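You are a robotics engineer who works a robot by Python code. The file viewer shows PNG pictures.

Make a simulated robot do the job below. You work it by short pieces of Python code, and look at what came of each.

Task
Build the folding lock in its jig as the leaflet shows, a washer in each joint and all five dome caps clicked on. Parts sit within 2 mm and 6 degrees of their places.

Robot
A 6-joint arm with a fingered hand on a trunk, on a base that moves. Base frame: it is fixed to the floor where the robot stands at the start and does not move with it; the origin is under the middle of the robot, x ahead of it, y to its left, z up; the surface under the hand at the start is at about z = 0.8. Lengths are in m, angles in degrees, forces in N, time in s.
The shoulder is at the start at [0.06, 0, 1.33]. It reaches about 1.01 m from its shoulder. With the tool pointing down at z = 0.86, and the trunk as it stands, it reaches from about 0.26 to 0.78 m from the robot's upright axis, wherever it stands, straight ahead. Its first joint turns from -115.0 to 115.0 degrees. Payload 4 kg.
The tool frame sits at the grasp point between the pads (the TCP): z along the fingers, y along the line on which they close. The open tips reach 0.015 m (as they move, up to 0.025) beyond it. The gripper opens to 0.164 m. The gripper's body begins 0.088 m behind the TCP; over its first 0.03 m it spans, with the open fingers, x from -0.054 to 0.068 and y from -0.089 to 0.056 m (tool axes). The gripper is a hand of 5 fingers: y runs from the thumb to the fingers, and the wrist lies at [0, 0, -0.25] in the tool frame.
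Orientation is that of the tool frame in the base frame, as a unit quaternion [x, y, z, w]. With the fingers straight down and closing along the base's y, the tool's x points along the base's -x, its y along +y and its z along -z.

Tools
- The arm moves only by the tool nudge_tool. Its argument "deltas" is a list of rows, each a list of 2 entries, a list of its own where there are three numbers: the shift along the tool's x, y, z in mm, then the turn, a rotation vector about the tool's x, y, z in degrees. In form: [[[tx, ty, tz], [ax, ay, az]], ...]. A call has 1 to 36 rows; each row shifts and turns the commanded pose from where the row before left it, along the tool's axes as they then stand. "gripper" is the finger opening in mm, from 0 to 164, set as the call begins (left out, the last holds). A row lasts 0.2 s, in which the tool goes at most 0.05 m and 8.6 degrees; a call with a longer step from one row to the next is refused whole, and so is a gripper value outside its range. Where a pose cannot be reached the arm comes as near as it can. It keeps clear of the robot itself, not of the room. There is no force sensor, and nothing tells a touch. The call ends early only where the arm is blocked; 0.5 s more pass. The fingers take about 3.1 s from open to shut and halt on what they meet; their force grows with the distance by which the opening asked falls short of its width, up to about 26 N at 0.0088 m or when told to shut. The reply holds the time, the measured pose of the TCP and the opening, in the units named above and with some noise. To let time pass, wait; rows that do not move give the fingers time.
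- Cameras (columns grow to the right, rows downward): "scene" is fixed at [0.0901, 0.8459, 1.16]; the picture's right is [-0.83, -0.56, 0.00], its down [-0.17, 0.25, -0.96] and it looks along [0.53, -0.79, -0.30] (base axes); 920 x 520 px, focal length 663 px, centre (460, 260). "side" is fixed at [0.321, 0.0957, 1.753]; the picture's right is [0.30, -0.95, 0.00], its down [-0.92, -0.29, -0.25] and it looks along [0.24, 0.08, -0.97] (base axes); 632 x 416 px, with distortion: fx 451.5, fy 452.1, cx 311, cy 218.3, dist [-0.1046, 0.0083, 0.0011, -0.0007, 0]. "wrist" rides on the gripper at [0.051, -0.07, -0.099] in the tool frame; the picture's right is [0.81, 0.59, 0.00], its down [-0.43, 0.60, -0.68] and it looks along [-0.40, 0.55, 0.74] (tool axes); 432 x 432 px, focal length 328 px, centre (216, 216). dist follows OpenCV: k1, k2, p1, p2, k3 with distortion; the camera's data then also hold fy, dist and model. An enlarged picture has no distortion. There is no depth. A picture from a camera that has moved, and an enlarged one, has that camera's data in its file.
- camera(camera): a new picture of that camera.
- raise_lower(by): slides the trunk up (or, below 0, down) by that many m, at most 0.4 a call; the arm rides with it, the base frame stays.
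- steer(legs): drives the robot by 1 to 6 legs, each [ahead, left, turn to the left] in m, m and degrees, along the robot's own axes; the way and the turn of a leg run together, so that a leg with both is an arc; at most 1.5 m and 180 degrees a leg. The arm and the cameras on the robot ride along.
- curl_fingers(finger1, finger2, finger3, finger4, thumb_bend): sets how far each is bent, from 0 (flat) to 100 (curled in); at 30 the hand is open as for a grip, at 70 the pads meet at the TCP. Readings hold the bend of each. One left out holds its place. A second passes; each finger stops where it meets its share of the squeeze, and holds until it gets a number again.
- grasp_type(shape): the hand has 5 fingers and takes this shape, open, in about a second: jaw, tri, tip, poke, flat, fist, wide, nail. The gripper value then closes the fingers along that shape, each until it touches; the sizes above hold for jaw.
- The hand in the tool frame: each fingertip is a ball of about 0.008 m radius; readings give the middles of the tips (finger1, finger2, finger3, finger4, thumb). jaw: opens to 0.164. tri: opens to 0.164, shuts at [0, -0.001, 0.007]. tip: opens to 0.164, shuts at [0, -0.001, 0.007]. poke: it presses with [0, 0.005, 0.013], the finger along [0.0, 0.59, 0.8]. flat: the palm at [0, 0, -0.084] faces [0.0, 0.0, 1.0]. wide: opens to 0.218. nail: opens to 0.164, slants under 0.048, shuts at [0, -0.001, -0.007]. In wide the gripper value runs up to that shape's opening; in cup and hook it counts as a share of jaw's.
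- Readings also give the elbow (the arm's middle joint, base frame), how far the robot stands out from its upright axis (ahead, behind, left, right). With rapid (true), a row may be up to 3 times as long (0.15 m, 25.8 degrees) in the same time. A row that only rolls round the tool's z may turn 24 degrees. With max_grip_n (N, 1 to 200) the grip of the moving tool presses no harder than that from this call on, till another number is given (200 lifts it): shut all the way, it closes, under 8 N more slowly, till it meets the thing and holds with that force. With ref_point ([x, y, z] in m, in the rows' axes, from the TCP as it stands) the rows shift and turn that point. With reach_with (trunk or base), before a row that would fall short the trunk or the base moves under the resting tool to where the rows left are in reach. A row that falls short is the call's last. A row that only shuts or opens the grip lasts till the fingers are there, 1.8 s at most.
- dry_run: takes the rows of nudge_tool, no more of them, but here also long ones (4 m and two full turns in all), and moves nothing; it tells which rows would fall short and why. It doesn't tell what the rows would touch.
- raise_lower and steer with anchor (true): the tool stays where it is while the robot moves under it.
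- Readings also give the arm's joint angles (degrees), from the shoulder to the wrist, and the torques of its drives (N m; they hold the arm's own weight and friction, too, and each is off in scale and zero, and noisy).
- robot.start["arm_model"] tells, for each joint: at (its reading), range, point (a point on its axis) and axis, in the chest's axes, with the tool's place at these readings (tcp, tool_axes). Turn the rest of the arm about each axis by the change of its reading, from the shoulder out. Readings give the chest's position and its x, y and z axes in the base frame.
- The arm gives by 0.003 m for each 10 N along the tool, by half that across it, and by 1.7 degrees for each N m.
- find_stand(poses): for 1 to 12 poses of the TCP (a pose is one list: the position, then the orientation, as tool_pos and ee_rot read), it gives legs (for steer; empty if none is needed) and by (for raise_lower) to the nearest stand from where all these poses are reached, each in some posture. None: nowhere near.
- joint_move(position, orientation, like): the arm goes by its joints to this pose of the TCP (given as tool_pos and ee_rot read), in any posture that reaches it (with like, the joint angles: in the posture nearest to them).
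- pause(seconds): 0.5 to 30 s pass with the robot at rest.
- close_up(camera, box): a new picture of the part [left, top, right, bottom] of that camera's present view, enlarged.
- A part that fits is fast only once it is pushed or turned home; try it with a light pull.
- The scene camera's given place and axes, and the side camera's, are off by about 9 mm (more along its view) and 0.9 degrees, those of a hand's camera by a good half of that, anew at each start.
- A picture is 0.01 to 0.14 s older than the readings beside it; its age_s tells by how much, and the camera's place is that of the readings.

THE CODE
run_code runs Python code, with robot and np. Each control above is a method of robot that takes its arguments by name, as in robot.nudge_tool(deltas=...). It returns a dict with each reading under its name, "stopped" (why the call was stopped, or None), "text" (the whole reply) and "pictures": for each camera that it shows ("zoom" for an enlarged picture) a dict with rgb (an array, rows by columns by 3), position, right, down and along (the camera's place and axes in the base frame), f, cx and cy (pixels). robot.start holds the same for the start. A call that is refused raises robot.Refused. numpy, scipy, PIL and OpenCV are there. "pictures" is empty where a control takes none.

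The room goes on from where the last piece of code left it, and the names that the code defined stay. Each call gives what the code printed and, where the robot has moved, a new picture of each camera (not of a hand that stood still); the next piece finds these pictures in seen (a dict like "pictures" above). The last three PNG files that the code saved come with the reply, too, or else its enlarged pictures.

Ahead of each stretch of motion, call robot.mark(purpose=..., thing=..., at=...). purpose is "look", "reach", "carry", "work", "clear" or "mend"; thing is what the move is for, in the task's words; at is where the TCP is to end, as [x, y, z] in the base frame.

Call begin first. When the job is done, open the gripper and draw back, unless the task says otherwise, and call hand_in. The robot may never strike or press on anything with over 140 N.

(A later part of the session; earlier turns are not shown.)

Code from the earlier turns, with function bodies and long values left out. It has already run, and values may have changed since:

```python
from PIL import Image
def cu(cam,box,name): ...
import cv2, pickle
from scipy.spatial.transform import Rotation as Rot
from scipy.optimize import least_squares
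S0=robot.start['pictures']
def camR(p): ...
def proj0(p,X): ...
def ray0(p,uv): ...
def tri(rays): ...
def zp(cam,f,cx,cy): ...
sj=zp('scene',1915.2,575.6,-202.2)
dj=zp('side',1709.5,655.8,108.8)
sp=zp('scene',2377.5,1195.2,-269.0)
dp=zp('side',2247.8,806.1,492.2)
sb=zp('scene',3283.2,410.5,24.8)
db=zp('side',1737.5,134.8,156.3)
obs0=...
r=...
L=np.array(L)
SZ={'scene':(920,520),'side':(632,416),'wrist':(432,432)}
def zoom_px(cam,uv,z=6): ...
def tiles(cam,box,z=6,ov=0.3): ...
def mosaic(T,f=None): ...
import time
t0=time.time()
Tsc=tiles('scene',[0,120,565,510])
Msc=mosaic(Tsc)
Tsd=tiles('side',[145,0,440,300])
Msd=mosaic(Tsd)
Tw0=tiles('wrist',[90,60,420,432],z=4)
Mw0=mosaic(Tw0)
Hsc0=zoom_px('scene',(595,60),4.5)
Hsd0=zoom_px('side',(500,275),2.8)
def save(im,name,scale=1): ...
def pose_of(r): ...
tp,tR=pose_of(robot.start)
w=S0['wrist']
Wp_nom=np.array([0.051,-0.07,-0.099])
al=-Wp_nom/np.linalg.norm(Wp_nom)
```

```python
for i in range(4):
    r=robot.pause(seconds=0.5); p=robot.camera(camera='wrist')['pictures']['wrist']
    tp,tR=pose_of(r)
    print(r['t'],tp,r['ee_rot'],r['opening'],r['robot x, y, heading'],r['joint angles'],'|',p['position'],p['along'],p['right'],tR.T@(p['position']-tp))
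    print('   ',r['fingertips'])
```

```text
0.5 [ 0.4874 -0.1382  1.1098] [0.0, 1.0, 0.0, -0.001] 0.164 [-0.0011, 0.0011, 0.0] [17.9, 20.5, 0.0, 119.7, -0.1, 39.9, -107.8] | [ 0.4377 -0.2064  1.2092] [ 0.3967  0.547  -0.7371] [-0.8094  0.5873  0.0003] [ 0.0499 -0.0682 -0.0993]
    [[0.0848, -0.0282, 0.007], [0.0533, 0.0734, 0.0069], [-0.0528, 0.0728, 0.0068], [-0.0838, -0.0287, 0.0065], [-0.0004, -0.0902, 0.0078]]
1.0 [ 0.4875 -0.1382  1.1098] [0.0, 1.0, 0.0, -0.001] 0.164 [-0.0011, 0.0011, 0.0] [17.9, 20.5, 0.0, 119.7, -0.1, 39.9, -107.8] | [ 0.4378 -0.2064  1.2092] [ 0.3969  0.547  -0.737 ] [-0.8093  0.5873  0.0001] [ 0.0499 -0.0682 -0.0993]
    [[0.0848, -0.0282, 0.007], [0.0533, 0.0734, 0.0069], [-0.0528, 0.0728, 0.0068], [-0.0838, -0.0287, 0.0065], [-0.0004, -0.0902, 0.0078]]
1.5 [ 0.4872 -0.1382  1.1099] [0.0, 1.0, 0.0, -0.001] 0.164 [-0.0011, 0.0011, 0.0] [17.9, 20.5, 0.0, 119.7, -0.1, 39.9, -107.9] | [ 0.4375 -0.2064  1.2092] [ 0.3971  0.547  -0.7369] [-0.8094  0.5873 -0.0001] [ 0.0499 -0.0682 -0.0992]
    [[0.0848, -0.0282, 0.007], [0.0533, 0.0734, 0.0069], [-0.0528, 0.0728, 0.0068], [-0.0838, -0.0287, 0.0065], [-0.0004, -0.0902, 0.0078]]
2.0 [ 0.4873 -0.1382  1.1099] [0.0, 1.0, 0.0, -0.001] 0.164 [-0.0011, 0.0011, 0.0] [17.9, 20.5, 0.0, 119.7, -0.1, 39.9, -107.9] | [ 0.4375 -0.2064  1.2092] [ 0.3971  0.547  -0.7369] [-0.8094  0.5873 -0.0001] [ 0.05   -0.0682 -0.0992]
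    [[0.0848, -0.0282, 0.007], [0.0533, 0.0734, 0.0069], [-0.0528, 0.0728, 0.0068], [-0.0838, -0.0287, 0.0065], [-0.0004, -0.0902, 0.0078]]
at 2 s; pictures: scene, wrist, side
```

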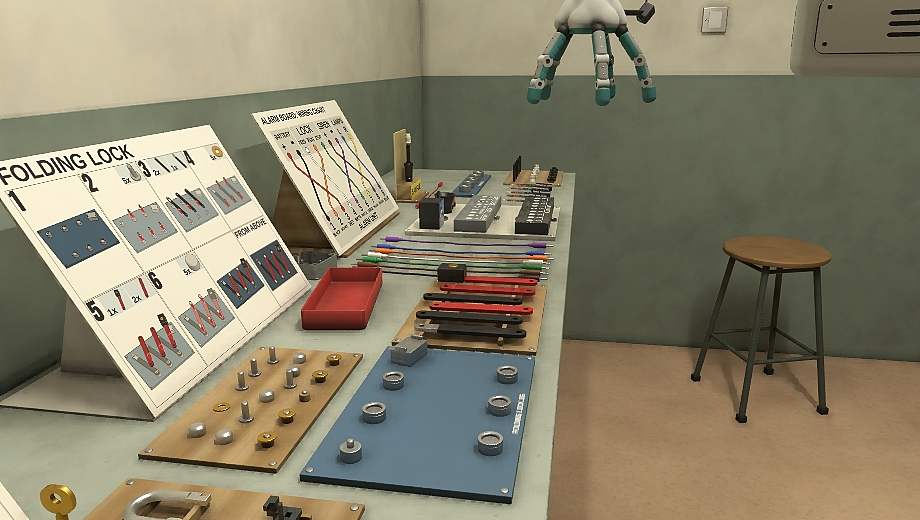

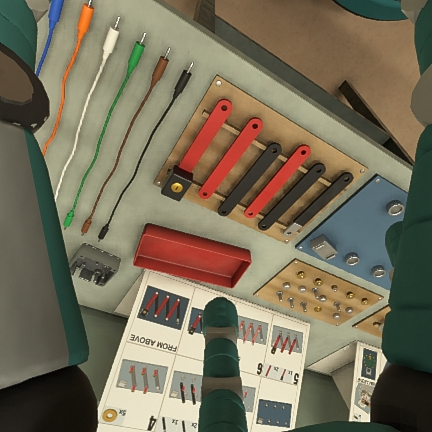

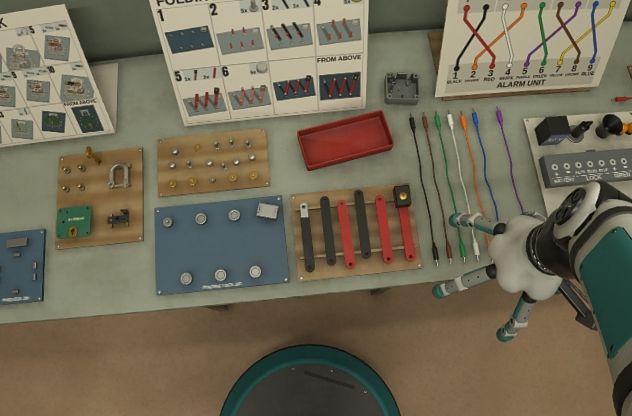

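```python
def sc(pt,s): return (pt[0]/s,pt[1]/s)
for p in (sj,sp,sb): p['cam']='scene'
for p in (dj,dp,db): p['cam']='side'
Mw0['cam']='w0'
OBS=[(k,p,uv) for k,v in obs0.items() for p,uv in v]
wc=dict(B_nr=(411,74),B_nl=(872,355),B_fl=(628,578),B_fr=(219,394),b6n=(428,153),b5n=(528,211),b4n=(589,289),b3n=(683,295),b2n=(731,353),b1n=(820,381),b5f=(367,428),b4f=(428,485),b3f=(513,491),b2f=(557,531),b1f=(637,553),b6f=(277,408),J_nr=(921,387),J_fr=(673,602),N3=(979,478),F2=(839,640),F1=(923,680),P_nr=(659,649),P_nl=(931,763),P_fl=(791,846),P_fr=(536,752),w4=(677,690),w3=(731,712),w2=(833,753),w1=(881,773),w5=(729,797),
 L1=(185,720),L2=(318,764),L3=(291,864),L4=(150,826),L5=(62,1137))
OBS+=[(k,Mw0,sc(v,0.8)) for k,v in wc.items()]
dc=dict(J_fr=(582,845),L1=(915,430),L2=(752,442),L3=(748,338),L4=(918,323),L6=(101,147),L7=(283,122),L8=(311,212),L9=(136,237),L10=(62,43),L11=(205,535),L12=(923,468))
OBS+=[(k,Msd,sc(v,0.7)) for k,v in dc.items()]
scn=dict(L1=(1068,546),L2=(977,613),L3=(897,485),L4=(995,429),L5=(778,112),L6=(133,398),L7=(338,319),L8=(431,437),L9=(238,530),L10=(17,255),L12=(1103,594))
OBS+=[(k,Msc,sc(v,0.6)) for k,v in scn.items()]
OBS=[o for o in OBS if o[0] not in('B_fr','L11')]
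names=sorted({o[0] for o in OBS})
CAM={c:(np.array(S0[c]['position'],float),camR(S0[c])) for c in('scene','side')}
CAM['w0']=(np.array(S0['wrist']['position'],float),camR(S0['wrist']))
NOM=dict(CAM)
def pj(p,X,cam=None):
    o,R=cam if cam is not None else CAM[p['cam']]
    c=(np.atleast_2d(X)-o)@R.T
    return c[:,:2]/c[:,2:]*p['f']+[p['cx'],p['cy']]
def ray(p,uv,cam=None):
    o,R=cam if cam is not None else CAM[p['cam']]
    d=np.array([(uv[0]-p['cx'])/p['f'],(uv[1]-p['cy'])/p['f'],1.])@R
    return o,d/np.linalg.norm(d)
def onz(p,uv,z,cam=None):
    o,d=ray(p,uv,cam); return o+d*(z-o[2])/d[2]
def pert(c,x): return (c[0]+x[:3],c[1]@Rot.from_rotvec(x[3:]).as_matrix().T)
X0=np.array([tri([ray(p,uv) for k,p,uv in OBS if k==n])[0] for n in names])
cn=['scene','side','w0']; sig={'scene':(.006,.009),'side':(.006,.009),'w0':(.003,.005)}
groups=[['J_fl','J_nl','J_nr','J_fr'],['P_fl','P_nl','P_nr','P_fr'],['B_fl','B_nl','B_nr'],['N1','N2','N3','F1','F2'],['w1','w2','w3','w4'],['b%d%s'%(i,e) for i in range(1,6) for e in 'nf']+['b6n'],['p%d'%i for i in range(1,6)]]
def res(x):
    C={c:pert(NOM[c],x[6*i:6*i+6]) for i,c in enumerate(cn)}; X=dict(zip(names,x[18:].reshape(-1,3))); r=[]
    for k,p,uv in OBS: r+=list((pj(p,X[k],C[p['cam']])[0]-uv)/(1.0 if k[0]!='c' else 5))
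    for i,c in enumerate(cn): r+=list(x[6*i:6*i+3]/sig[c][0])+list(x[6*i+3:6*i+6]/sig[c][1])
    for g in groups:
        z=np.array([X[k][2] for k in g]); r+=list((z-z.mean())/1e-4)
    return np.array(r)
s=least_squares(res,np.r_[np.zeros(18),X0.ravel()],loss='soft_l1',x_scale=1e-3)
for i,c in enumerate(cn): CAM[c]=pert(NOM[c],s.x[6*i:6*i+6]); print(c,s.x[6*i:6*i+3]*1e3,np.degrees(s.x[6*i+3:6*i+6]))
P=dict(zip(names,s.x[18:].reshape(-1,3)))
rr=s.fun[:2*len(OBS)].reshape(-1,2); print(np.sqrt((rr**2).mean()), [(o[0],o[1]['cam'],np.round(e,1)) for o,e in zip(OBS,rr) if np.abs(e).max()>2])
for k in names: print(k,P[k])
for i in range(1,7): print(i,np.linalg.norm((P['b%df'%i]-P['b%dn'%i])[:2]))
for a,b in[('A','N1'),('N1','F1'),('F1','N2'),('N2','F2'),('F2','N3'),('N1','N2'),('N2','N3'),('J_fl','J_fr'),('J_fl','J_nl')]: print(a,b,np.linalg.norm((P[a]-P[b])[:2]))
```

```text
scene [-15.1262   1.1787  -0.042 ] [-0.1426 -0.5841 -0.7857]
side [-0.9924 -2.4943 -9.3878] [ 0.0919 -0.062  -0.2196]
w0 [1.957  0.288  1.4077] [ 0.0932  0.1979 -0.0447]
0.6137294609456325 [('F2', 'w0', array([0.5, 2.2])), ('P_nl', 'w0', array([-4.3, -1. ])), ('L4', 'w0', array([ 0.7, -2.7])), ('L1', 'side', array([ 0.1, -3.3]))]
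A [0.4545 0.4561 0.8269]
B_fl [0.5892 0.2172 0.8068]
B_nl [0.4271 0.1491 0.8068]
B_nr [ 0.5248 -0.0813  0.8068]
F1 [0.4834 0.3893 0.8204]
F2 [0.511  0.3232 0.8204]
J_fl [0.473  0.4914 0.809 ]
J_fr [0.5767 0.247  0.8091]
J_nl [0.3107 0.423  0.809 ]
J_nr [0.4145 0.1784 0.8091]
L1 [0.852  0.1422 0.8347]
L10 [0.8061 0.5535 1.0392]
L12 [0.8428 0.1324 0.8109]
L2 [0.8175 0.2257 0.8345]
L3 [0.8451 0.2373 0.8883]
L4 [0.8802 0.154  0.8881]
L5 [0.9526 0.1941 1.0278]
L6 [0.7856 0.5404 0.9985]
L7 [0.8219 0.4617 1.0021]
L8 [0.8028 0.4489 0.9636]
L9 [0.7671 0.528  0.9595]
N1 [0.354  0.3738 0.8205]
N2 [0.382  0.3077 0.8205]
N3 [0.4099 0.2417 0.8204]
P_fl [0.6275 0.5496 0.8072]
P_fr [0.7192 0.3327 0.8072]
P_nl [0.5108 0.5007 0.8072]
P_nr [0.6035 0.2833 0.8072]
b1f [0.5712 0.1881 0.8202]
b1n [0.4515 0.1375 0.8202]
b2f [0.5975 0.1495 0.8202]
b2n [0.4779 0.099  0.8202]
b3f [0.6011 0.1124 0.8202]
b3n [0.4825 0.059  0.8202]
b4f [0.6331 0.084  0.8202]
b4n [0.5134 0.0329 0.8202]
b5f [0.6355 0.0372 0.8202]
b5n [ 0.5157 -0.0134  0.8202]
b6f [ 0.651  -0.0074  0.8397]
b6n [ 0.5341 -0.057   0.8202]
c1 [0.6135 0.5051 0.8146]
c2 [0.5803 0.4986 0.8147]
c3 [0.6096 0.42   0.8146]
c4 [0.6296 0.3624 0.8147]
c5 [0.6503 0.3332 0.8145]
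p1 [0.5936 0.4619 0.8261]
p2 [0.6533 0.4184 0.8261]
p3 [0.6687 0.3874 0.8261]
p4 [0.6769 0.3521 0.8261]
p5 [0.6108 0.3856 0.8261]
w1 [0.539  0.4816 0.8152]
w2 [0.5566 0.4403 0.8152]
w3 [0.5918 0.3574 0.8152]
w4 [0.6093 0.3162 0.8153]
w5 [0.6367 0.4593 0.8078]
1 0.12997710451503341
2 0.1297464363627884
3 0.13010855362010704
4 0.1301309780251074
5 0.1300617736696458
6 0.12709813408621756
A N1 0.12989798776314587
N1 F1 0.1303514434963757
F1 N2 0.13019171418191283
N2 F2 0.12996602271809224
F2 N3 0.129879201841773
N1 N2 0.07179113075417531
N2 N3 0.07160768720390992
J_fl J_fr 0.265489147793748
J_fl J_nl 0.17611584693910654
at 2 s; pictures: none, as the robot has not moved
```

```python
TH=np.radians(23.0); U=np.array([np.cos(TH),np.sin(TH),0]); V=np.array([-np.sin(TH),np.cos(TH),0]); Z=np.array([0,0,1.])
def virt(p,C,half=0.018,n=360,cam=None,up=None):
    "virtual camera at the same place, looking at C, upright"
    o,R=cam if cam is not None else CAM[p['cam']]
    a=C-o; d=np.linalg.norm(a); a/=d
    rt=np.cross(a,Z if up is None else up); rt/=np.linalg.norm(rt); dn=np.cross(a,rt); Rv=np.array([rt,dn,a]); f=d/half*n/2
    Kv=np.array([[f,0,n/2-.5],[0,f,n/2-.5],[0,0,1]]); K=np.array([[p['f'],0,p['cx']-.5],[0,p['f'],p['cy']-.5],[0,0,1]])
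    Hm=K@R@Rv.T@np.linalg.inv(Kv)
    im=cv2.warpPerspective(p['rgb'],Hm,(n,n),flags=cv2.INTER_CUBIC|cv2.WARP_INVERSE_MAP)
    return dict(rgb=im,f=f,cx=n/2,cy=n/2,camv=(o,Rv))
def grid(ims,nc):
    ims=[i['rgb'] if isinstance(i,dict) else i for i in ims]
    h=max(i.shape[0] for i in ims);w=max(i.shape[1] for i in ims)
    ims=[np.pad(i,((0,h-i.shape[0]),(0,w-i.shape[1]),(0,0))) for i in ims]
    while len(ims)%nc: ims.append(np.zeros_like(ims[0]))
    return np.vstack([np.hstack(ims[i:i+nc]) for i in range(0,len(ims),nc)])
ims=[virt(Msc,np.r_[P[k][:2],z],0.02,400) for k,z in[('p1',.816),('c2',.811),('w1',.811),('w5',.807),('N1',.815),('A',.818)]]
save(grid(ims,3),'a')
ims=[virt(Msd,np.r_[P[k][:2],z],0.02,400,up=U) for k,z in[('p1',.816),('c2',.811),('w1',.811),('w5',.807),('N1',.815),('A',.818)]]
save(grid(ims,3),'b')
for k in('p1','c2','w1','w5','N1','A'):
    d=P[k]-CAM['scene'][0];print(k,np.degrees(np.arcsin(-d[2]/np.linalg.norm(d))))
```

```text
p1 27.329156498207325
c2 29.358728248780267
w1 30.266050506569457
w5 27.28882283526252
N1 31.71399142042326
A 31.43758482195515
at 2 s; pictures: a.png, b.png
```

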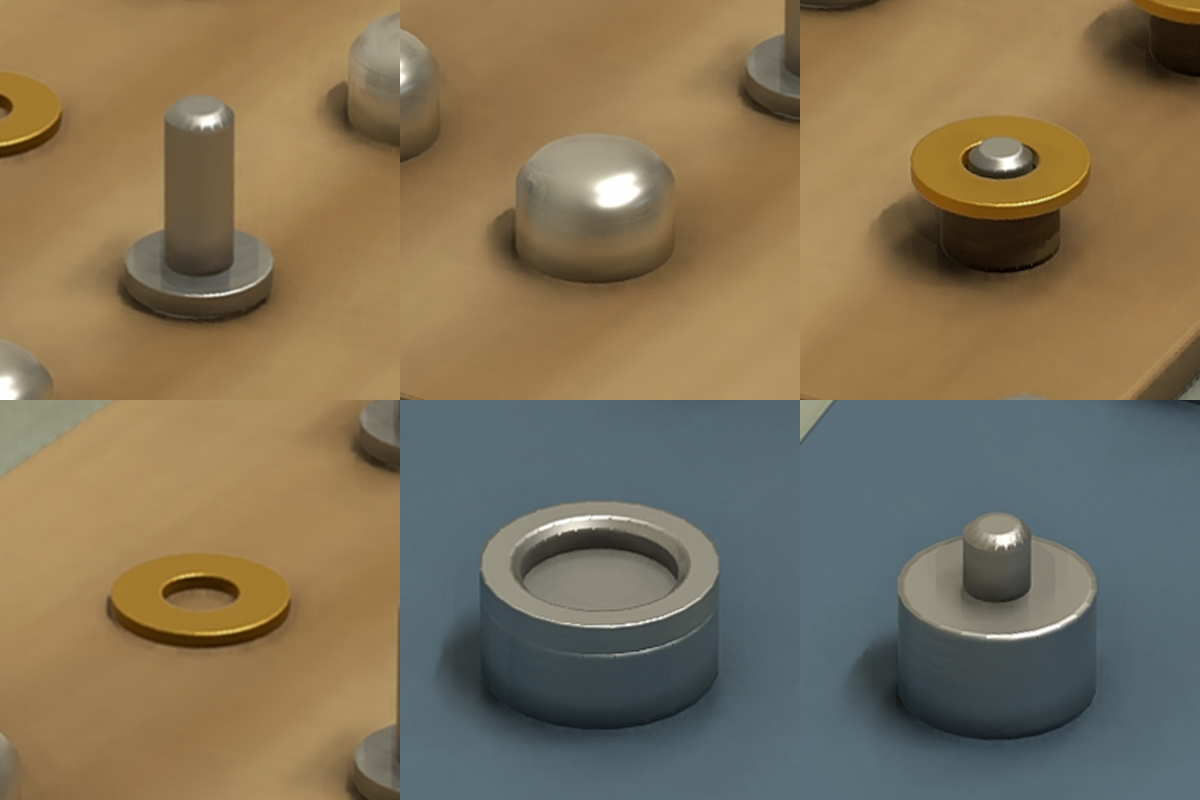

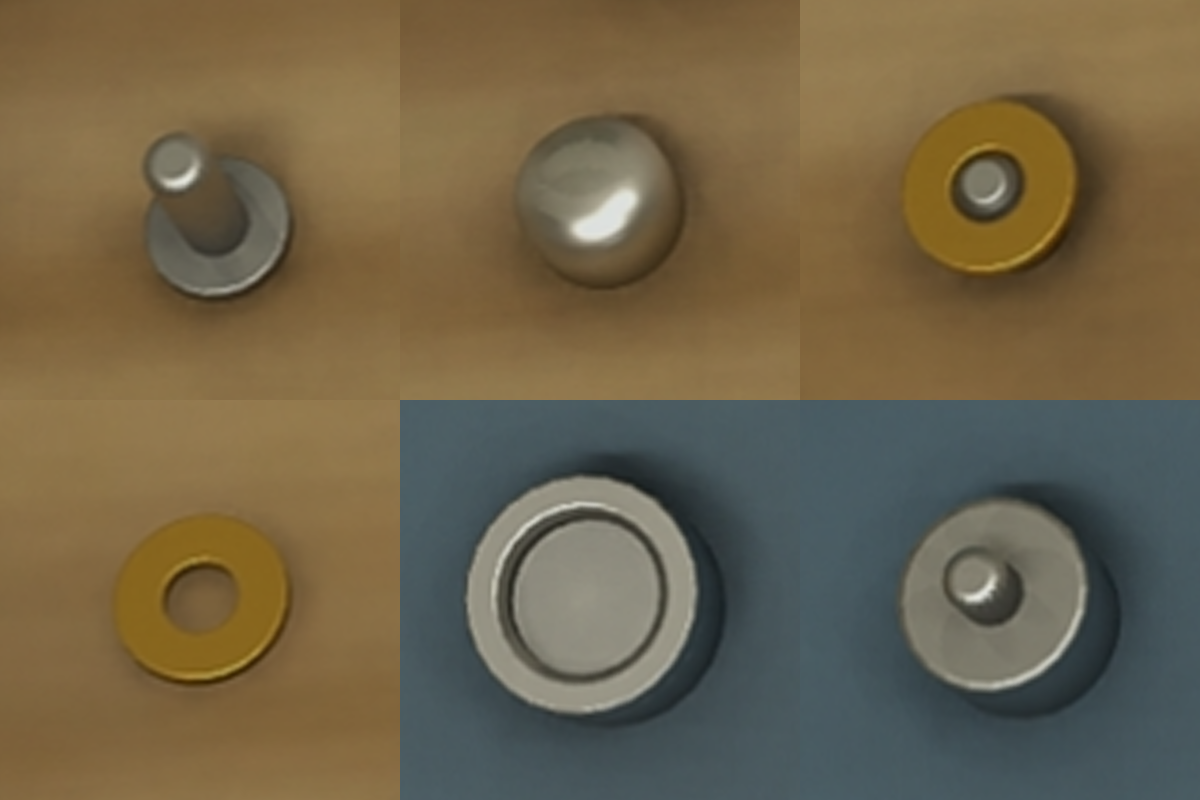

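```python
from scipy.spatial import ConvexHull
from scipy.ndimage import map_coordinates, gaussian_filter1d
mm=1e-3
def rev(prof,n=72):
    a=np.linspace(0,2*np.pi,n,endpoint=False)
    return np.vstack([np.c_[r*np.cos(a),r*np.sin(a),np.full(n,z)] for r,z in prof])*mm
def circ(r,z=0,x=0,n=72):
    a=np.linspace(0,2*np.pi,n,endpoint=False); return np.c_[x+r*np.cos(a),r*np.sin(a),np.full(n,z)]*mm
def stadium(r,z,x0=-65,x1=65,n=24):
    a=np.linspace(-np.pi/2,np.pi/2,n); return np.vstack([np.c_[x1+r*np.cos(a),r*np.sin(a),np.full(n,z)],np.c_[x0-r*np.cos(a),-r*np.sin(a),np.full(n,z)]])*mm
BW=10.0;BT=5.0;HR=3.9
SH={ # origin: ring top, pin bottom, washer bottom, cap bottom, bar top
'ring':[('loop',circ(11.9))],
'post':[('hull',rev([(10,-.4),(9.6,0),(10,-12)])),('hull',rev([(3.5,0),(3.5,5.3),(2,6.8)]))],
'washer':[('hull',rev([(8.8,0),(9,.2),(9,1.3),(8.8,1.5)]))],
'pin':[('hull',rev([(3.5,3),(3.5,18.5),(2,20)])),('hull',rev([(7.3,0),(7.5,.2),(7.5,2.8),(7.3,3)]))],
'shank':[('hull',rev([(3.5,9),(3.5,18.5),(2,20)]))],
'cap':[('hull',rev([(8,0),(8,5.5),(7.6,6.8),(6.5,8),(4.5,9),(2,9.5)]))],
'screw':[('hull',rev([(4,0),(3.5,1)]))],
'bar':[('hull',np.vstack([stadium(BW,0),stadium(BW,-BT)])),('loop',circ(HR,0,65)),('loop',circ(HR,0,-65))],
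'hole':[('loop',circ(HR))],
}
def oR(o):
    return Rot.from_rotvec([o.get('rx',0),o.get('ry',0),0]).as_matrix()@Rot.from_rotvec([0,0,o.get('yaw',0)]).as_matrix()
def samples(p,o,cam=None,step=5):
    R=oR(o); out=[]
    for kind,Vt in SH[o['t']]:
        uv=pj(p,Vt@R.T+o['c'],cam)
        idx=ConvexHull(uv).vertices if kind=='hull' else np.arange(len(Vt))
        q=uv[idx];L=Vt[idx]; q2=np.roll(q,-1,0);L2=np.roll(L,-1,0); ln=np.linalg.norm(q2-q,axis=1); cs=np.r_[0,np.cumsum(ln)]
        s=np.linspace(0,cs[-1],int(np.clip(cs[-1]/step,24,160 if o['t'] in('bar','lock') else 70)),endpoint=False); i=np.searchsorted(cs,s,'right')-1; t=((s-cs[i])/ln[i])[:,None]
        tg=(q2-q)[i]/ln[i][:,None]; nn=np.c_[tg[:,1],-tg[:,0]]; pts=q[i]*(1-t)+q2[i]*t
        if ((pts-pts.mean(0))*nn).sum()<0: nn=-nn
        out.append((L[i]*(1-t)+L2[i]*t,pts,nn))
    return [np.vstack(x) for x in zip(*out)]
def fimg(p):
    if '_f' not in p:
        im=cv2.GaussianBlur(p['rgb'].astype(np.float32),(0,0),0.9); p['_f']=np.sqrt(im+8)*16
        r,g,b=im.transpose(2,0,1); p['_m']=((g>1.55*r+2)&(g>0.98*b))|(im.max(2)<3)
    return p['_f']
def search(p,pts,nn,rng,thr=2.0):
    im=fimg(p); H,W=im.shape[:2]; d=np.arange(-rng-2,rng+2.01,0.5); tg=np.c_[-nn[:,1],nn[:,0]]
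    pr=0
    for s in(-1.5,0,1.5):
        q=pts[:,None]+d[None,:,None]*nn[:,None]+s*tg[:,None]-0.5
        pr=pr+np.stack([map_coordinates(im[...,c],[q[...,1],q[...,0]],order=1,mode='nearest') for c in range(3)],-1)/3
    g=np.gradient(pr,0.5,axis=1); lum=g.mean(2,keepdims=True); g=np.sqrt(lum[...,0]**2+4*((g-lum)**2).sum(2))
    gw=g*np.exp(-0.5*(d/(0.9*rng))**2); gw[:,:3]=0;gw[:,-3:]=0
    loc=(g>=np.roll(g,1,1))&(g>=np.roll(g,-1,1)); j=np.clip((gw*loc).argmax(1),1,len(d)-2); i=np.arange(len(j))
    a,b,c=g[i,j-1],g[i,j],g[i,j+1]; off=d[j]+0.5*np.clip(0.5*(a-c)/(a-2*b+c-1e-9),-1,1)
    e=pts+off[:,None]*nn
    ok=(b>thr)&(np.abs(off)<=rng)&(pts[:,0]>3)&(pts[:,1]>3)&(pts[:,0]<W-3)&(pts[:,1]<H-3)
    for s in(-3,0,3):
        q=np.clip(e+s*nn,0,[W-1,H-1]).astype(int); ok&=~p['_m'][q[:,1],q[:,0]]
    return e,ok
def measure(p,o,rng_mm,cam=None):
    cam=cam if cam is not None else CAM[p['cam']]
    dep=(o['c']-cam[0])@cam[1][2]
    if dep<0.03: return None
    uv=pj(p,o['c'],cam)[0]; H,W=p['rgb'].shape[:2]; ppm=p['f']/dep*mm; mg=(80 if o['t'] in('bar','lock') else 10)*ppm
    if not(-mg<uv[0]<W+mg and -mg<uv[1]<H+mg): return None
    L,pts,nn=samples(p,o,cam)
    e,ok=search(p,pts,nn,max(2.0,rng_mm*ppm))
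    if ok.sum()<8: return None
    return dict(p=p,L=L[ok],e=e[ok],n=nn[ok],ppm=ppm)
def eres(m,o,cam): return ((pj(m['p'],m['L']@oR(o).T+o['c'],cam)-m['e'])*m['n']).sum(1)
def overlay(p,objs,cam=None,im=None,col=(255,0,255)):
    im=p['rgb'].copy() if im is None else im
    c=cam if cam is not None else CAM[p['cam']]
    for o in objs:
        if (o['c']-c[0])@c[1][2]<0.03: continue
        for q in samples(p,o,c)[1]:
            if np.abs(q).max()<2e4: cv2.circle(im,(int((q[0]-.5)*16),int((q[1]-.5)*16)),14,col,-1,cv2.LINE_AA,4)
    return im
O={}
for k in('N1','N2','N3','F1','F2'): O[k]=dict(t='ring',c=P[k].copy(),g='ring')
O['A']=dict(t='post',c=np.r_[P['A'][:2],.8204],g='ring')
for i in range(1,6):
    O['p%d'%i]=dict(t='pin',c=np.r_[P['p%d'%i][:2],.8062],g='board')
    O['c%d'%i]=dict(t='cap',c=np.r_[P['c%d'%i][:2],.8062],g='board')
    O['w%d'%i]=dict(t='washer',c=np.r_[P['w%d'%i][:2],.8137 if i<5 else .8062],g='wp' if i<5 else 'board')
    a,b=P['b%dn'%i],P['b%df'%i]; O['b%d'%i]=dict(t='bar',c=(a+b)/2,yaw=np.arctan2(*(b-a)[1::-1]),g='bar')
O['b6n']=dict(t='hole',c=P['b6n'].copy(),g='bar')
for k in P:
    if k[:2] in('J_','P_','B_'): O[k]=dict(t='screw',c=P[k]-[0,0,.001],g=k[0])
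O['B_fr']=dict(t='screw',c=onz(Mw0,sc((219,394),.8),.8068)-[0,0,.001],g='B')
def crop(im,p,X,w,h,cam=None):
    u,v=pj(p,X,cam)[0].astype(int); im=np.pad(im,((h,h),(w,w),(0,0))); u=int(np.clip(u,0,im.shape[1]-2*w));v=int(np.clip(v,0,im.shape[0]-2*h)); return im[v+h-h//2:v+h+h//2,u+w-w//2:u+w+w//2]
im=overlay(Msc,O.values()); save(crop(im,Msc,P['c3'],1400,850),'a'); save(crop(im,Msc,O['b3']['c'],900,500),'b',1.5)
save(overlay(Mw0,O.values())[:1100],'c')
```

```text
at 2 s; pictures: a.png, b.png, c.png
```

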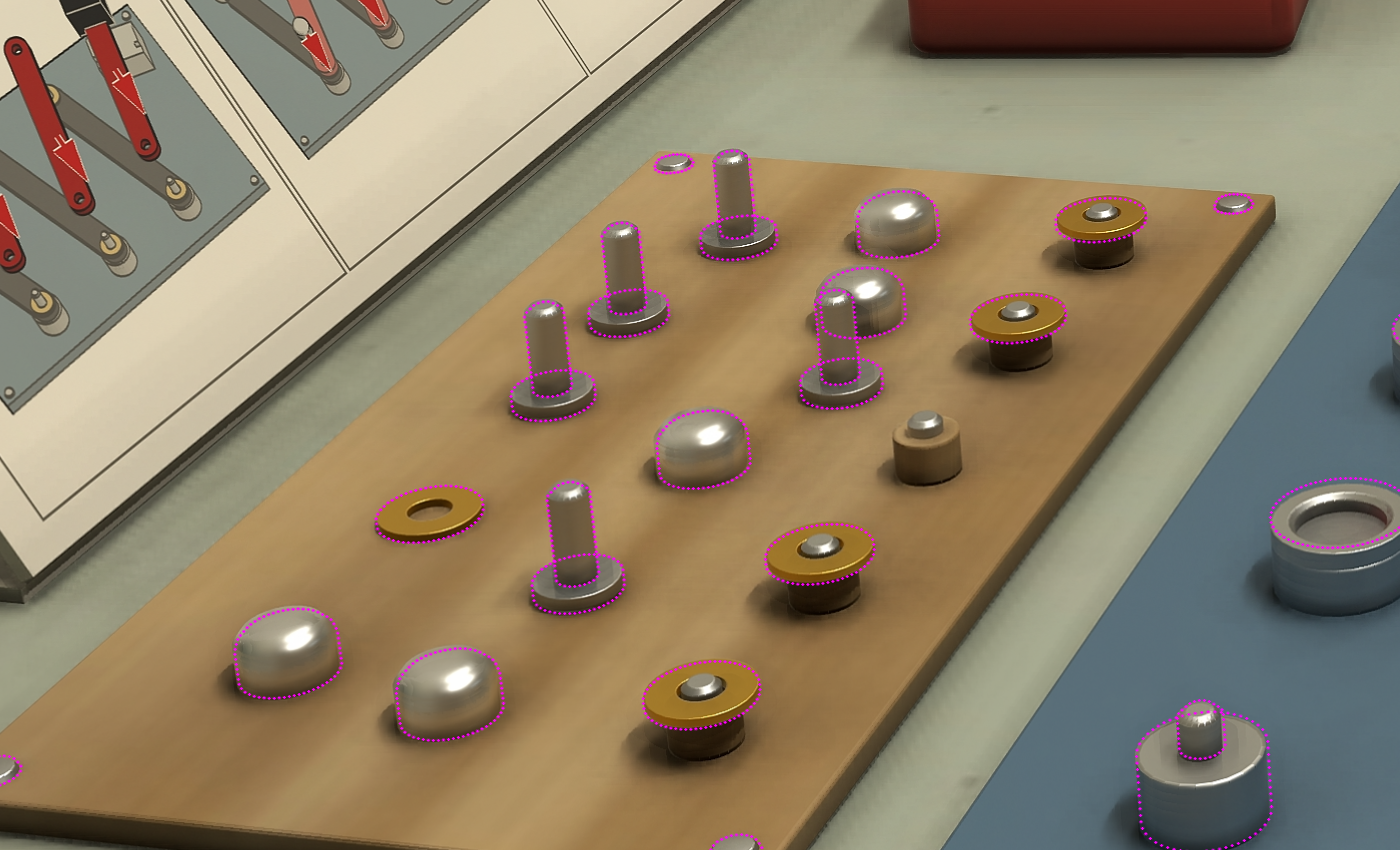

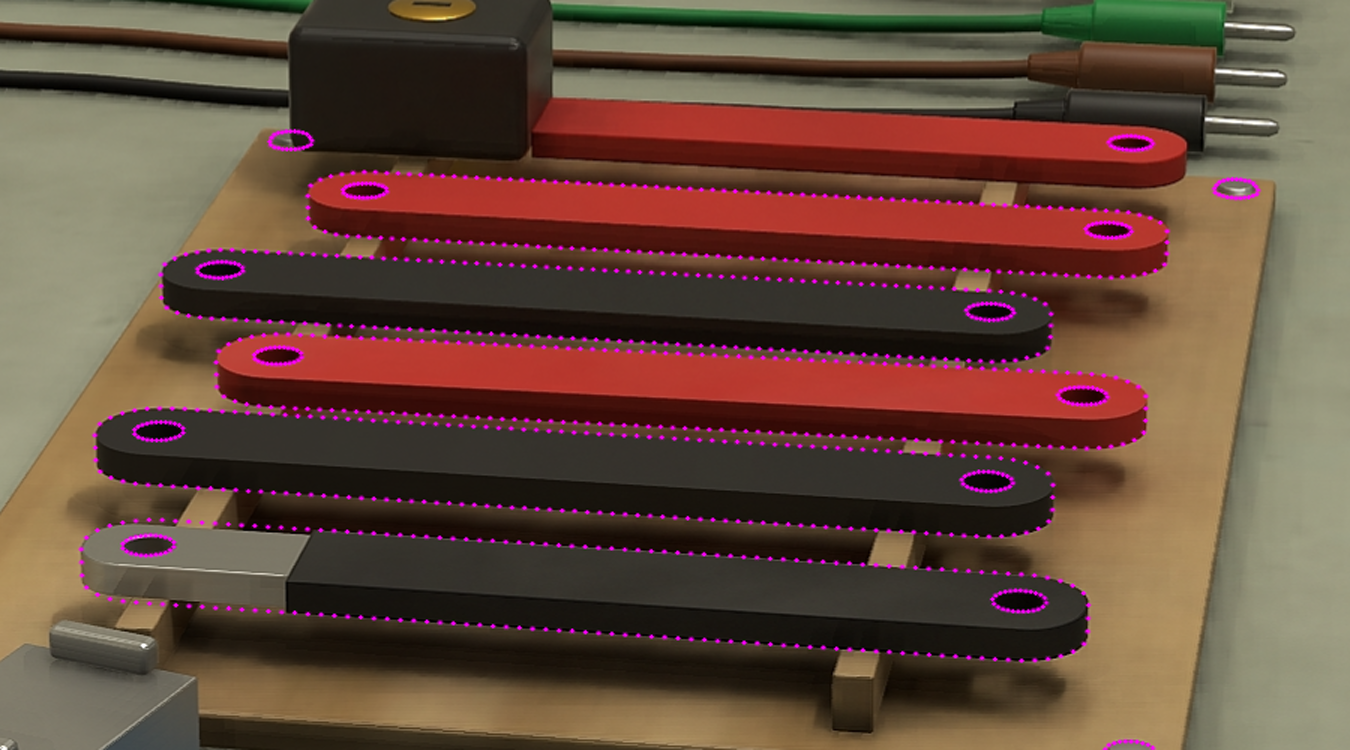

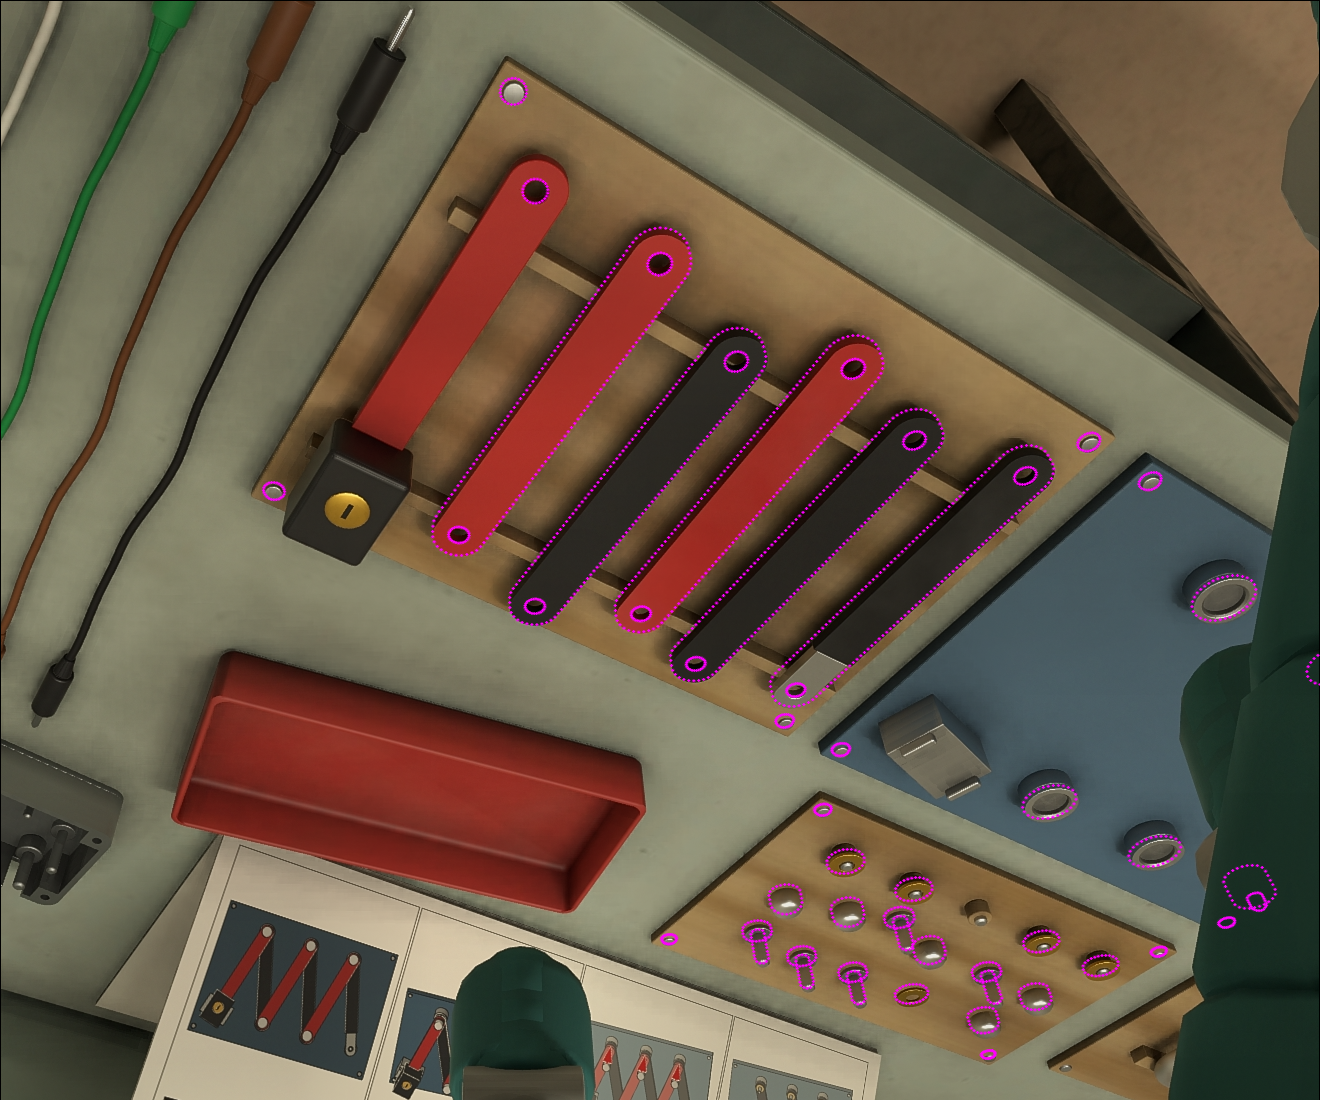

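```python
SH['screw']=[('hull',rev([(3.6,0),(3.2,1)]))]
SH['bar1']=[('loop',circ(HR,0,65)),('loop',circ(HR,0,-65))]; O['b1']['t']='bar1'
VIEWS=[Msc,Msd,Mw0]
PRI={c:(NOM[c],)+sig[c] for c in NOM}; PRI['w0']=(NOM['w0'],.003,.005)
def ba(views,O,rngs=(1.2,0.8,0.5,0.5),extra=None,verbose=True,skip={}):
    cams=sorted({p['cam'] for p in views}); ix={};n=0
    for c in cams: ix[c]=list(range(n,n+6));n+=6
    gs=sorted({o['g'] for o in O.values()})
    for g in gs: ix['z'+g]=n;n+=1
    for k,o in O.items():
        ix[k]=[n,n+1,ix['z'+o['g']]];n+=2
        if 'yaw' in o: ix[k].append(n);n+=1
    def op(o,d):
        q=dict(o);q['c']=o['c']+d[:3]
        if len(d)>3:q['yaw']=o['yaw']+d[3]
        return q
    for rg in rngs:
        M=[(k,measure(p,o,rg)) for p in views for k,o in O.items() if k not in p.get('skip',())]; M=[(k,m) for k,m in M if m]
        for it in range(3):
            A=np.eye(n)*1e2;b=np.zeros(n);st={}
            for k,m in M:
                c=m['p']['cam'];o=O[k];r=eres(m,o,CAM[c]);J=[]
                for j in range(6): J.append((eres(m,o,pert(CAM[c],np.eye(6)[j]*1e-6))-r)/1e-6)
                for j in range(len(ix[k])): J.append((eres(m,op(o,np.eye(len(ix[k]))[j]*1e-6),CAM[c])-r)/1e-6)
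                J=np.array(J).T; sg=np.hypot(0.35,0.08*m['ppm'])*(2.5 if o['t'] in('cap','screw') else 1); w=1/(1+(r/sg/1.5)**2)/sg**2*min(1,15/len(r))
                i=ix[c]+ix[k]; A[np.ix_(i,i)]+=J.T@(J*w[:,None]); b[i]-=J.T@(w*r); st.setdefault(c,[]).append(np.abs(r)/m['ppm'])
            for c in cams:
                if c not in PRI: continue
                N,s1,s2=PRI[c]; d=np.r_[CAM[c][0]-N[0],Rot.from_matrix(CAM[c][1].T@N[1]).as_rotvec()]; w=1/np.array([s1]*3+[s2]*3)**2
                A[ix[c],ix[c]]+=w; b[ix[c]]-=w*d
            x=np.linalg.solve(A,b)
            for c in cams: CAM[c]=pert(CAM[c],x[ix[c]])
            for k in O: O[k].update(op(O[k],x[ix[k]]))
    if verbose:
        print({c:(round(float(np.median(np.concatenate(v))),3),len(v)) for c,v in st.items()})
        for c in cams:
            if c in PRI: print(c,(CAM[c][0]-PRI[c][0][0])*1e3,np.degrees(Rot.from_matrix(CAM[c][1].T@PRI[c][0][1]).as_rotvec()))
ba(VIEWS,O)
def report():
    for k,o in O.items(): print(k,o['c'],np.round([o['c']@U,o['c']@V],4),np.round(np.degrees(o.get('yaw',0)),2))
    print([round(np.linalg.norm((O[a]['c']-O[b]['c'])[:2])*1e3,2) for a,b in[('A','N1'),('N1','F1'),('F1','N2'),('N2','F2'),('F2','N3')]])
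report()
def Rpsi(psi):
    c,s=np.cos(np.radians(psi)),np.sin(np.radians(psi)); return np.array([[-s,c,0],[c,s,0],[0,0,-1.]]).T
def quat(psi): return Rot.from_matrix(Rpsi(psi)).as_quat().tolist()
poses=[list(O[k]['c']+[0,0,.004])+quat(23) for k in('c1','p4','p3','N2')]+[list(O['b6n']['c'])+quat(113)]
print(robot.find_stand(poses=poses)['text'])
print(onz(Msd,sc((1000,1225),.7),0.3),onz(Msd,sc((1000,1225),.7),0.05))
```

```text
{'scene': (0.059, 39), 'side': (0.093, 39), 'w0': (0.143, 34)}
scene [-13.5749   3.4988   0.4767] [-0.2036 -0.5426 -0.9225]
side [ 3.5138  1.206  -5.3729] [-0.0778  0.256  -0.3299]
w0 [ 2.5152 -1.1762  1.224 ] [ 0.2937  0.3936 -0.1173]
N1 [0.3536 0.3759 0.8207] [0.4724 0.2079] 0.0
N2 [0.3816 0.3095 0.8207] [0.4722 0.1358] 0.0
N3 [0.4097 0.2431 0.8207] [0.4721 0.0637] 0.0
F1 [0.4828 0.3912 0.8207] [0.5973 0.1715] 0.0
F2 [0.5108 0.3249 0.8207] [0.5971 0.0995] 0.0
A [0.4549 0.4576 0.8207] [0.5975 0.2435] 0.0
p1 [0.594  0.4627 0.8067] [0.7275 0.1938] 0.0
c1 [0.6137 0.5063 0.8067] [0.7627 0.2263] 0.0
w1 [0.5393 0.4825 0.8147] [0.685  0.2334] 0.0
b1 [0.5111 0.1635 0.8209] [ 0.5343 -0.0492] 22.78
p2 [0.6536 0.419  0.8067] [0.7654 0.1303] 0.0
c2 [0.5808 0.4999 0.8067] [0.73   0.2333] 0.0
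w2 [0.5568 0.441  0.8147] [0.6849 0.1884] 0.0
b2 [0.5374 0.1246 0.8209] [ 0.5434 -0.0953] 22.9
p3 [0.6688 0.3882 0.8067] [0.7673 0.096 ] 0.0
c3 [0.6102 0.4211 0.8067] [0.7263 0.1492] 0.0
w3 [0.5919 0.3581 0.8147] [0.6847 0.0983] 0.0
b3 [0.5415 0.0859 0.8209] [ 0.532  -0.1325] 24.18
p4 [0.6771 0.3528 0.8067] [0.7611 0.0602] 0.0
c4 [0.6301 0.3637 0.8067] [0.7222 0.0886] 0.0
w4 [0.6094 0.3166 0.8147] [0.6847 0.0533] 0.0
b4 [0.5728 0.0586 0.8209] [ 0.5501 -0.1699] 22.89
p5 [0.6111 0.3863 0.8067] [0.7135 0.1168] 0.0
c5 [0.6509 0.334  0.8067] [0.7297 0.0532] 0.0
w5 [0.637  0.4597 0.8067] [0.7659 0.1743] 0.0
b5 [0.5752 0.0118 0.8209] [ 0.5341 -0.2139] 22.91
b6n [ 0.5335 -0.057   0.8209] [ 0.4688 -0.2609] 0.0
B_fl [0.589  0.2183 0.807 ] [ 0.6275 -0.0292] 0.0
B_nl [0.4268 0.1499 0.807 ] [ 0.4515 -0.0288] 0.0
B_nr [ 0.5241 -0.0815  0.8069] [ 0.4506 -0.2798] 0.0
J_fl [0.4727 0.493  0.8091] [0.6278 0.2692] 0.0
J_fr [0.5765 0.248  0.8091] [0.6276 0.003 ] 0.0
J_nl [0.3107 0.4248 0.8091] [0.452  0.2696] 0.0
J_nr [0.4143 0.1795 0.8091] [0.4515 0.0034] 0.0
P_fl [0.6274 0.5505 0.807 ] [0.7926 0.2616] 0.0
P_fr [0.7195 0.3331 0.8069] [0.7925 0.0255] 0.0
P_nl [0.5114 0.5017 0.807 ] [0.6667 0.262 ] 0.0
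P_nr [0.6035 0.2842 0.807 ] [0.6665 0.0258] 0.0
B_fr [ 0.6859 -0.0127  0.807 ] [ 0.6264 -0.2797] 0.0
[np.float64(130.07), np.float64(130.07), np.float64(130.02), np.float64(130.06), np.float64(130.04)]
legs: [[0.15, 0.075, 0.0]]
by: -0.1
[ 0.5141 -0.0787  0.3   ] [ 0.5469 -0.109   0.05  ]
at 2 s; pictures: scene, wrist, side
```

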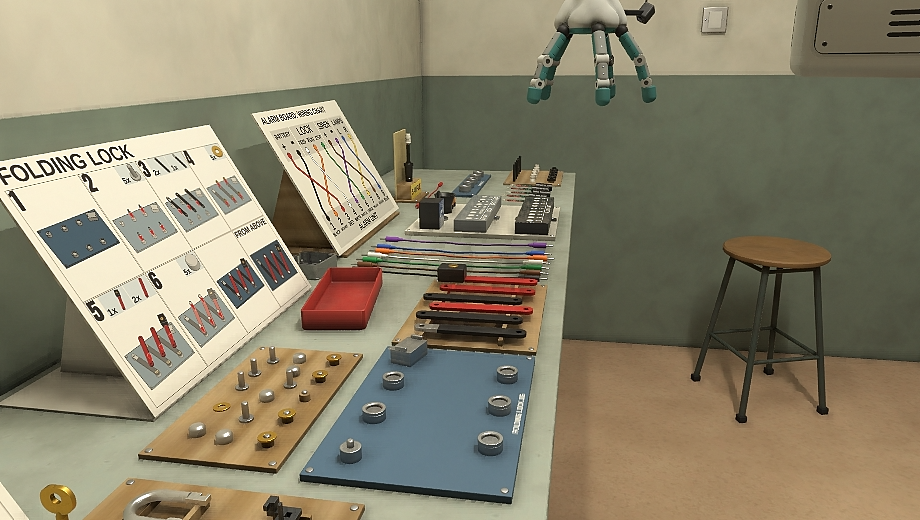

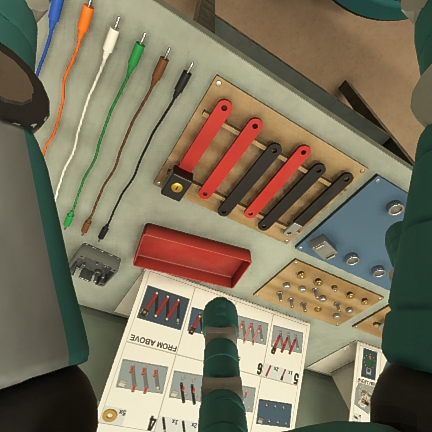

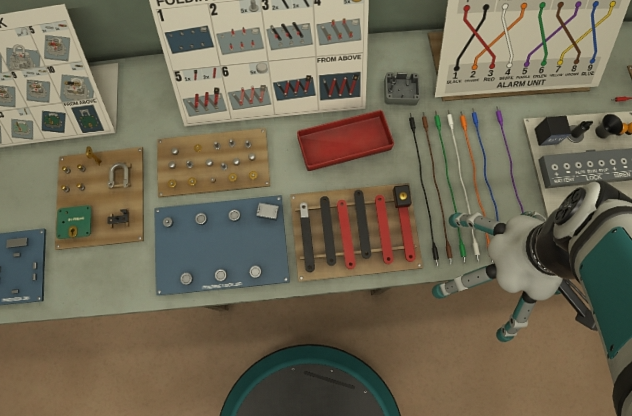

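```python
TH=np.radians(22.9); U=np.array([np.cos(TH),np.sin(TH),0]); V=np.array([-np.sin(TH),np.cos(TH),0])
robot.mark(purpose='reach',thing='first rivet pin',at=[0.517,0.002,1.11])
r=robot.steer(legs=[[0.03,0.14,0]]); print(r['text'])
r=robot.grasp_type(shape='tip'); print(r['text'])
LAST=r
Mw1=mosaic(tiles('wrist',[0,0,432,432],z=3)); Mw1['cam']='w1'; Mw1['r']=r
save(Mw1,'a',0.8)
h=zoom_px('scene',pj(dict(S0['scene'],cam='scene'),np.array(r['tool_pos'])+[0,0,.04])[0],3.5); save(h,'b')
```

```text
t: 3.8
tool_pos: [0.5181, 0.0041, 1.1109]
ee_rot: [0.0, 1.0, -0.001, -0.001]
opening: 0.164
shape: jaw
bend: [30.0, 30.0, 30.0, 30.0, 30.0]
fingertips: [[0.0848, -0.0282, 0.007], [0.0533, 0.0734, 0.0069], [-0.0528, 0.0728, 0.0068], [-0.0838, -0.0287, 0.0065], [-0.0004, -0.0902, 0.0078]]
joint angles: [17.9, 20.5, 0.0, 119.7, -0.1, 39.9, -107.8]
joint torques: [0.26, -16.44, 1.0, -6.66, 0.05, -0.09, 0.07]
elbow: [0.2407, 0.0935, 1.6469]
trunk travel left (down, up): [-0.858, 0.132]
robot x, y, heading: [0.0298, 0.1391, 0.2]
stands out: [0.585, 0.332, 0.314, 0.313]
chest position: [0.031, 0.142, 1.3302]
chest axes: [[1.0, -0.0001, -0.0013], [0.0001, 1.0, -0.0008], [0.0013, 0.0008, 1.0]]
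t: 4.7
tool_pos: [0.5174, 0.0034, 1.1106]
ee_rot: [0.0, 1.0, 0.0, -0.001]
opening: 0.164
shape: tip
bend: [9.0, 30.0, 30.0, 9.0, 24.0]
fingertips: [[0.1093, -0.0349, -0.0078], [0.0533, 0.0734, 0.0069], [-0.0528, 0.0728, 0.0068], [-0.1088, -0.0354, -0.0081], [-0.0004, -0.0902, 0.0078]]
joint angles: [17.9, 20.5, 0.0, 119.7, -0.1, 39.9, -107.9]
joint torques: [-0.31, -16.44, 1.19, -6.7, 0.09, -0.04, 0.03]
elbow: [0.2439, 0.0894, 1.6483]
trunk travel left (down, up): [-0.858, 0.132]
robot x, y, heading: [0.0298, 0.1391, 0.2]
stands out: [0.61, 0.332, 0.314, 0.313]
chest position: [0.0301, 0.1405, 1.3294]
chest axes: [[1.0, -0.0001, -0.0012], [0.0001, 1.0, -0.0004], [0.0012, 0.0004, 1.0]]
at 5 s; pictures: scene, wrist, side, a.png, b.png
```

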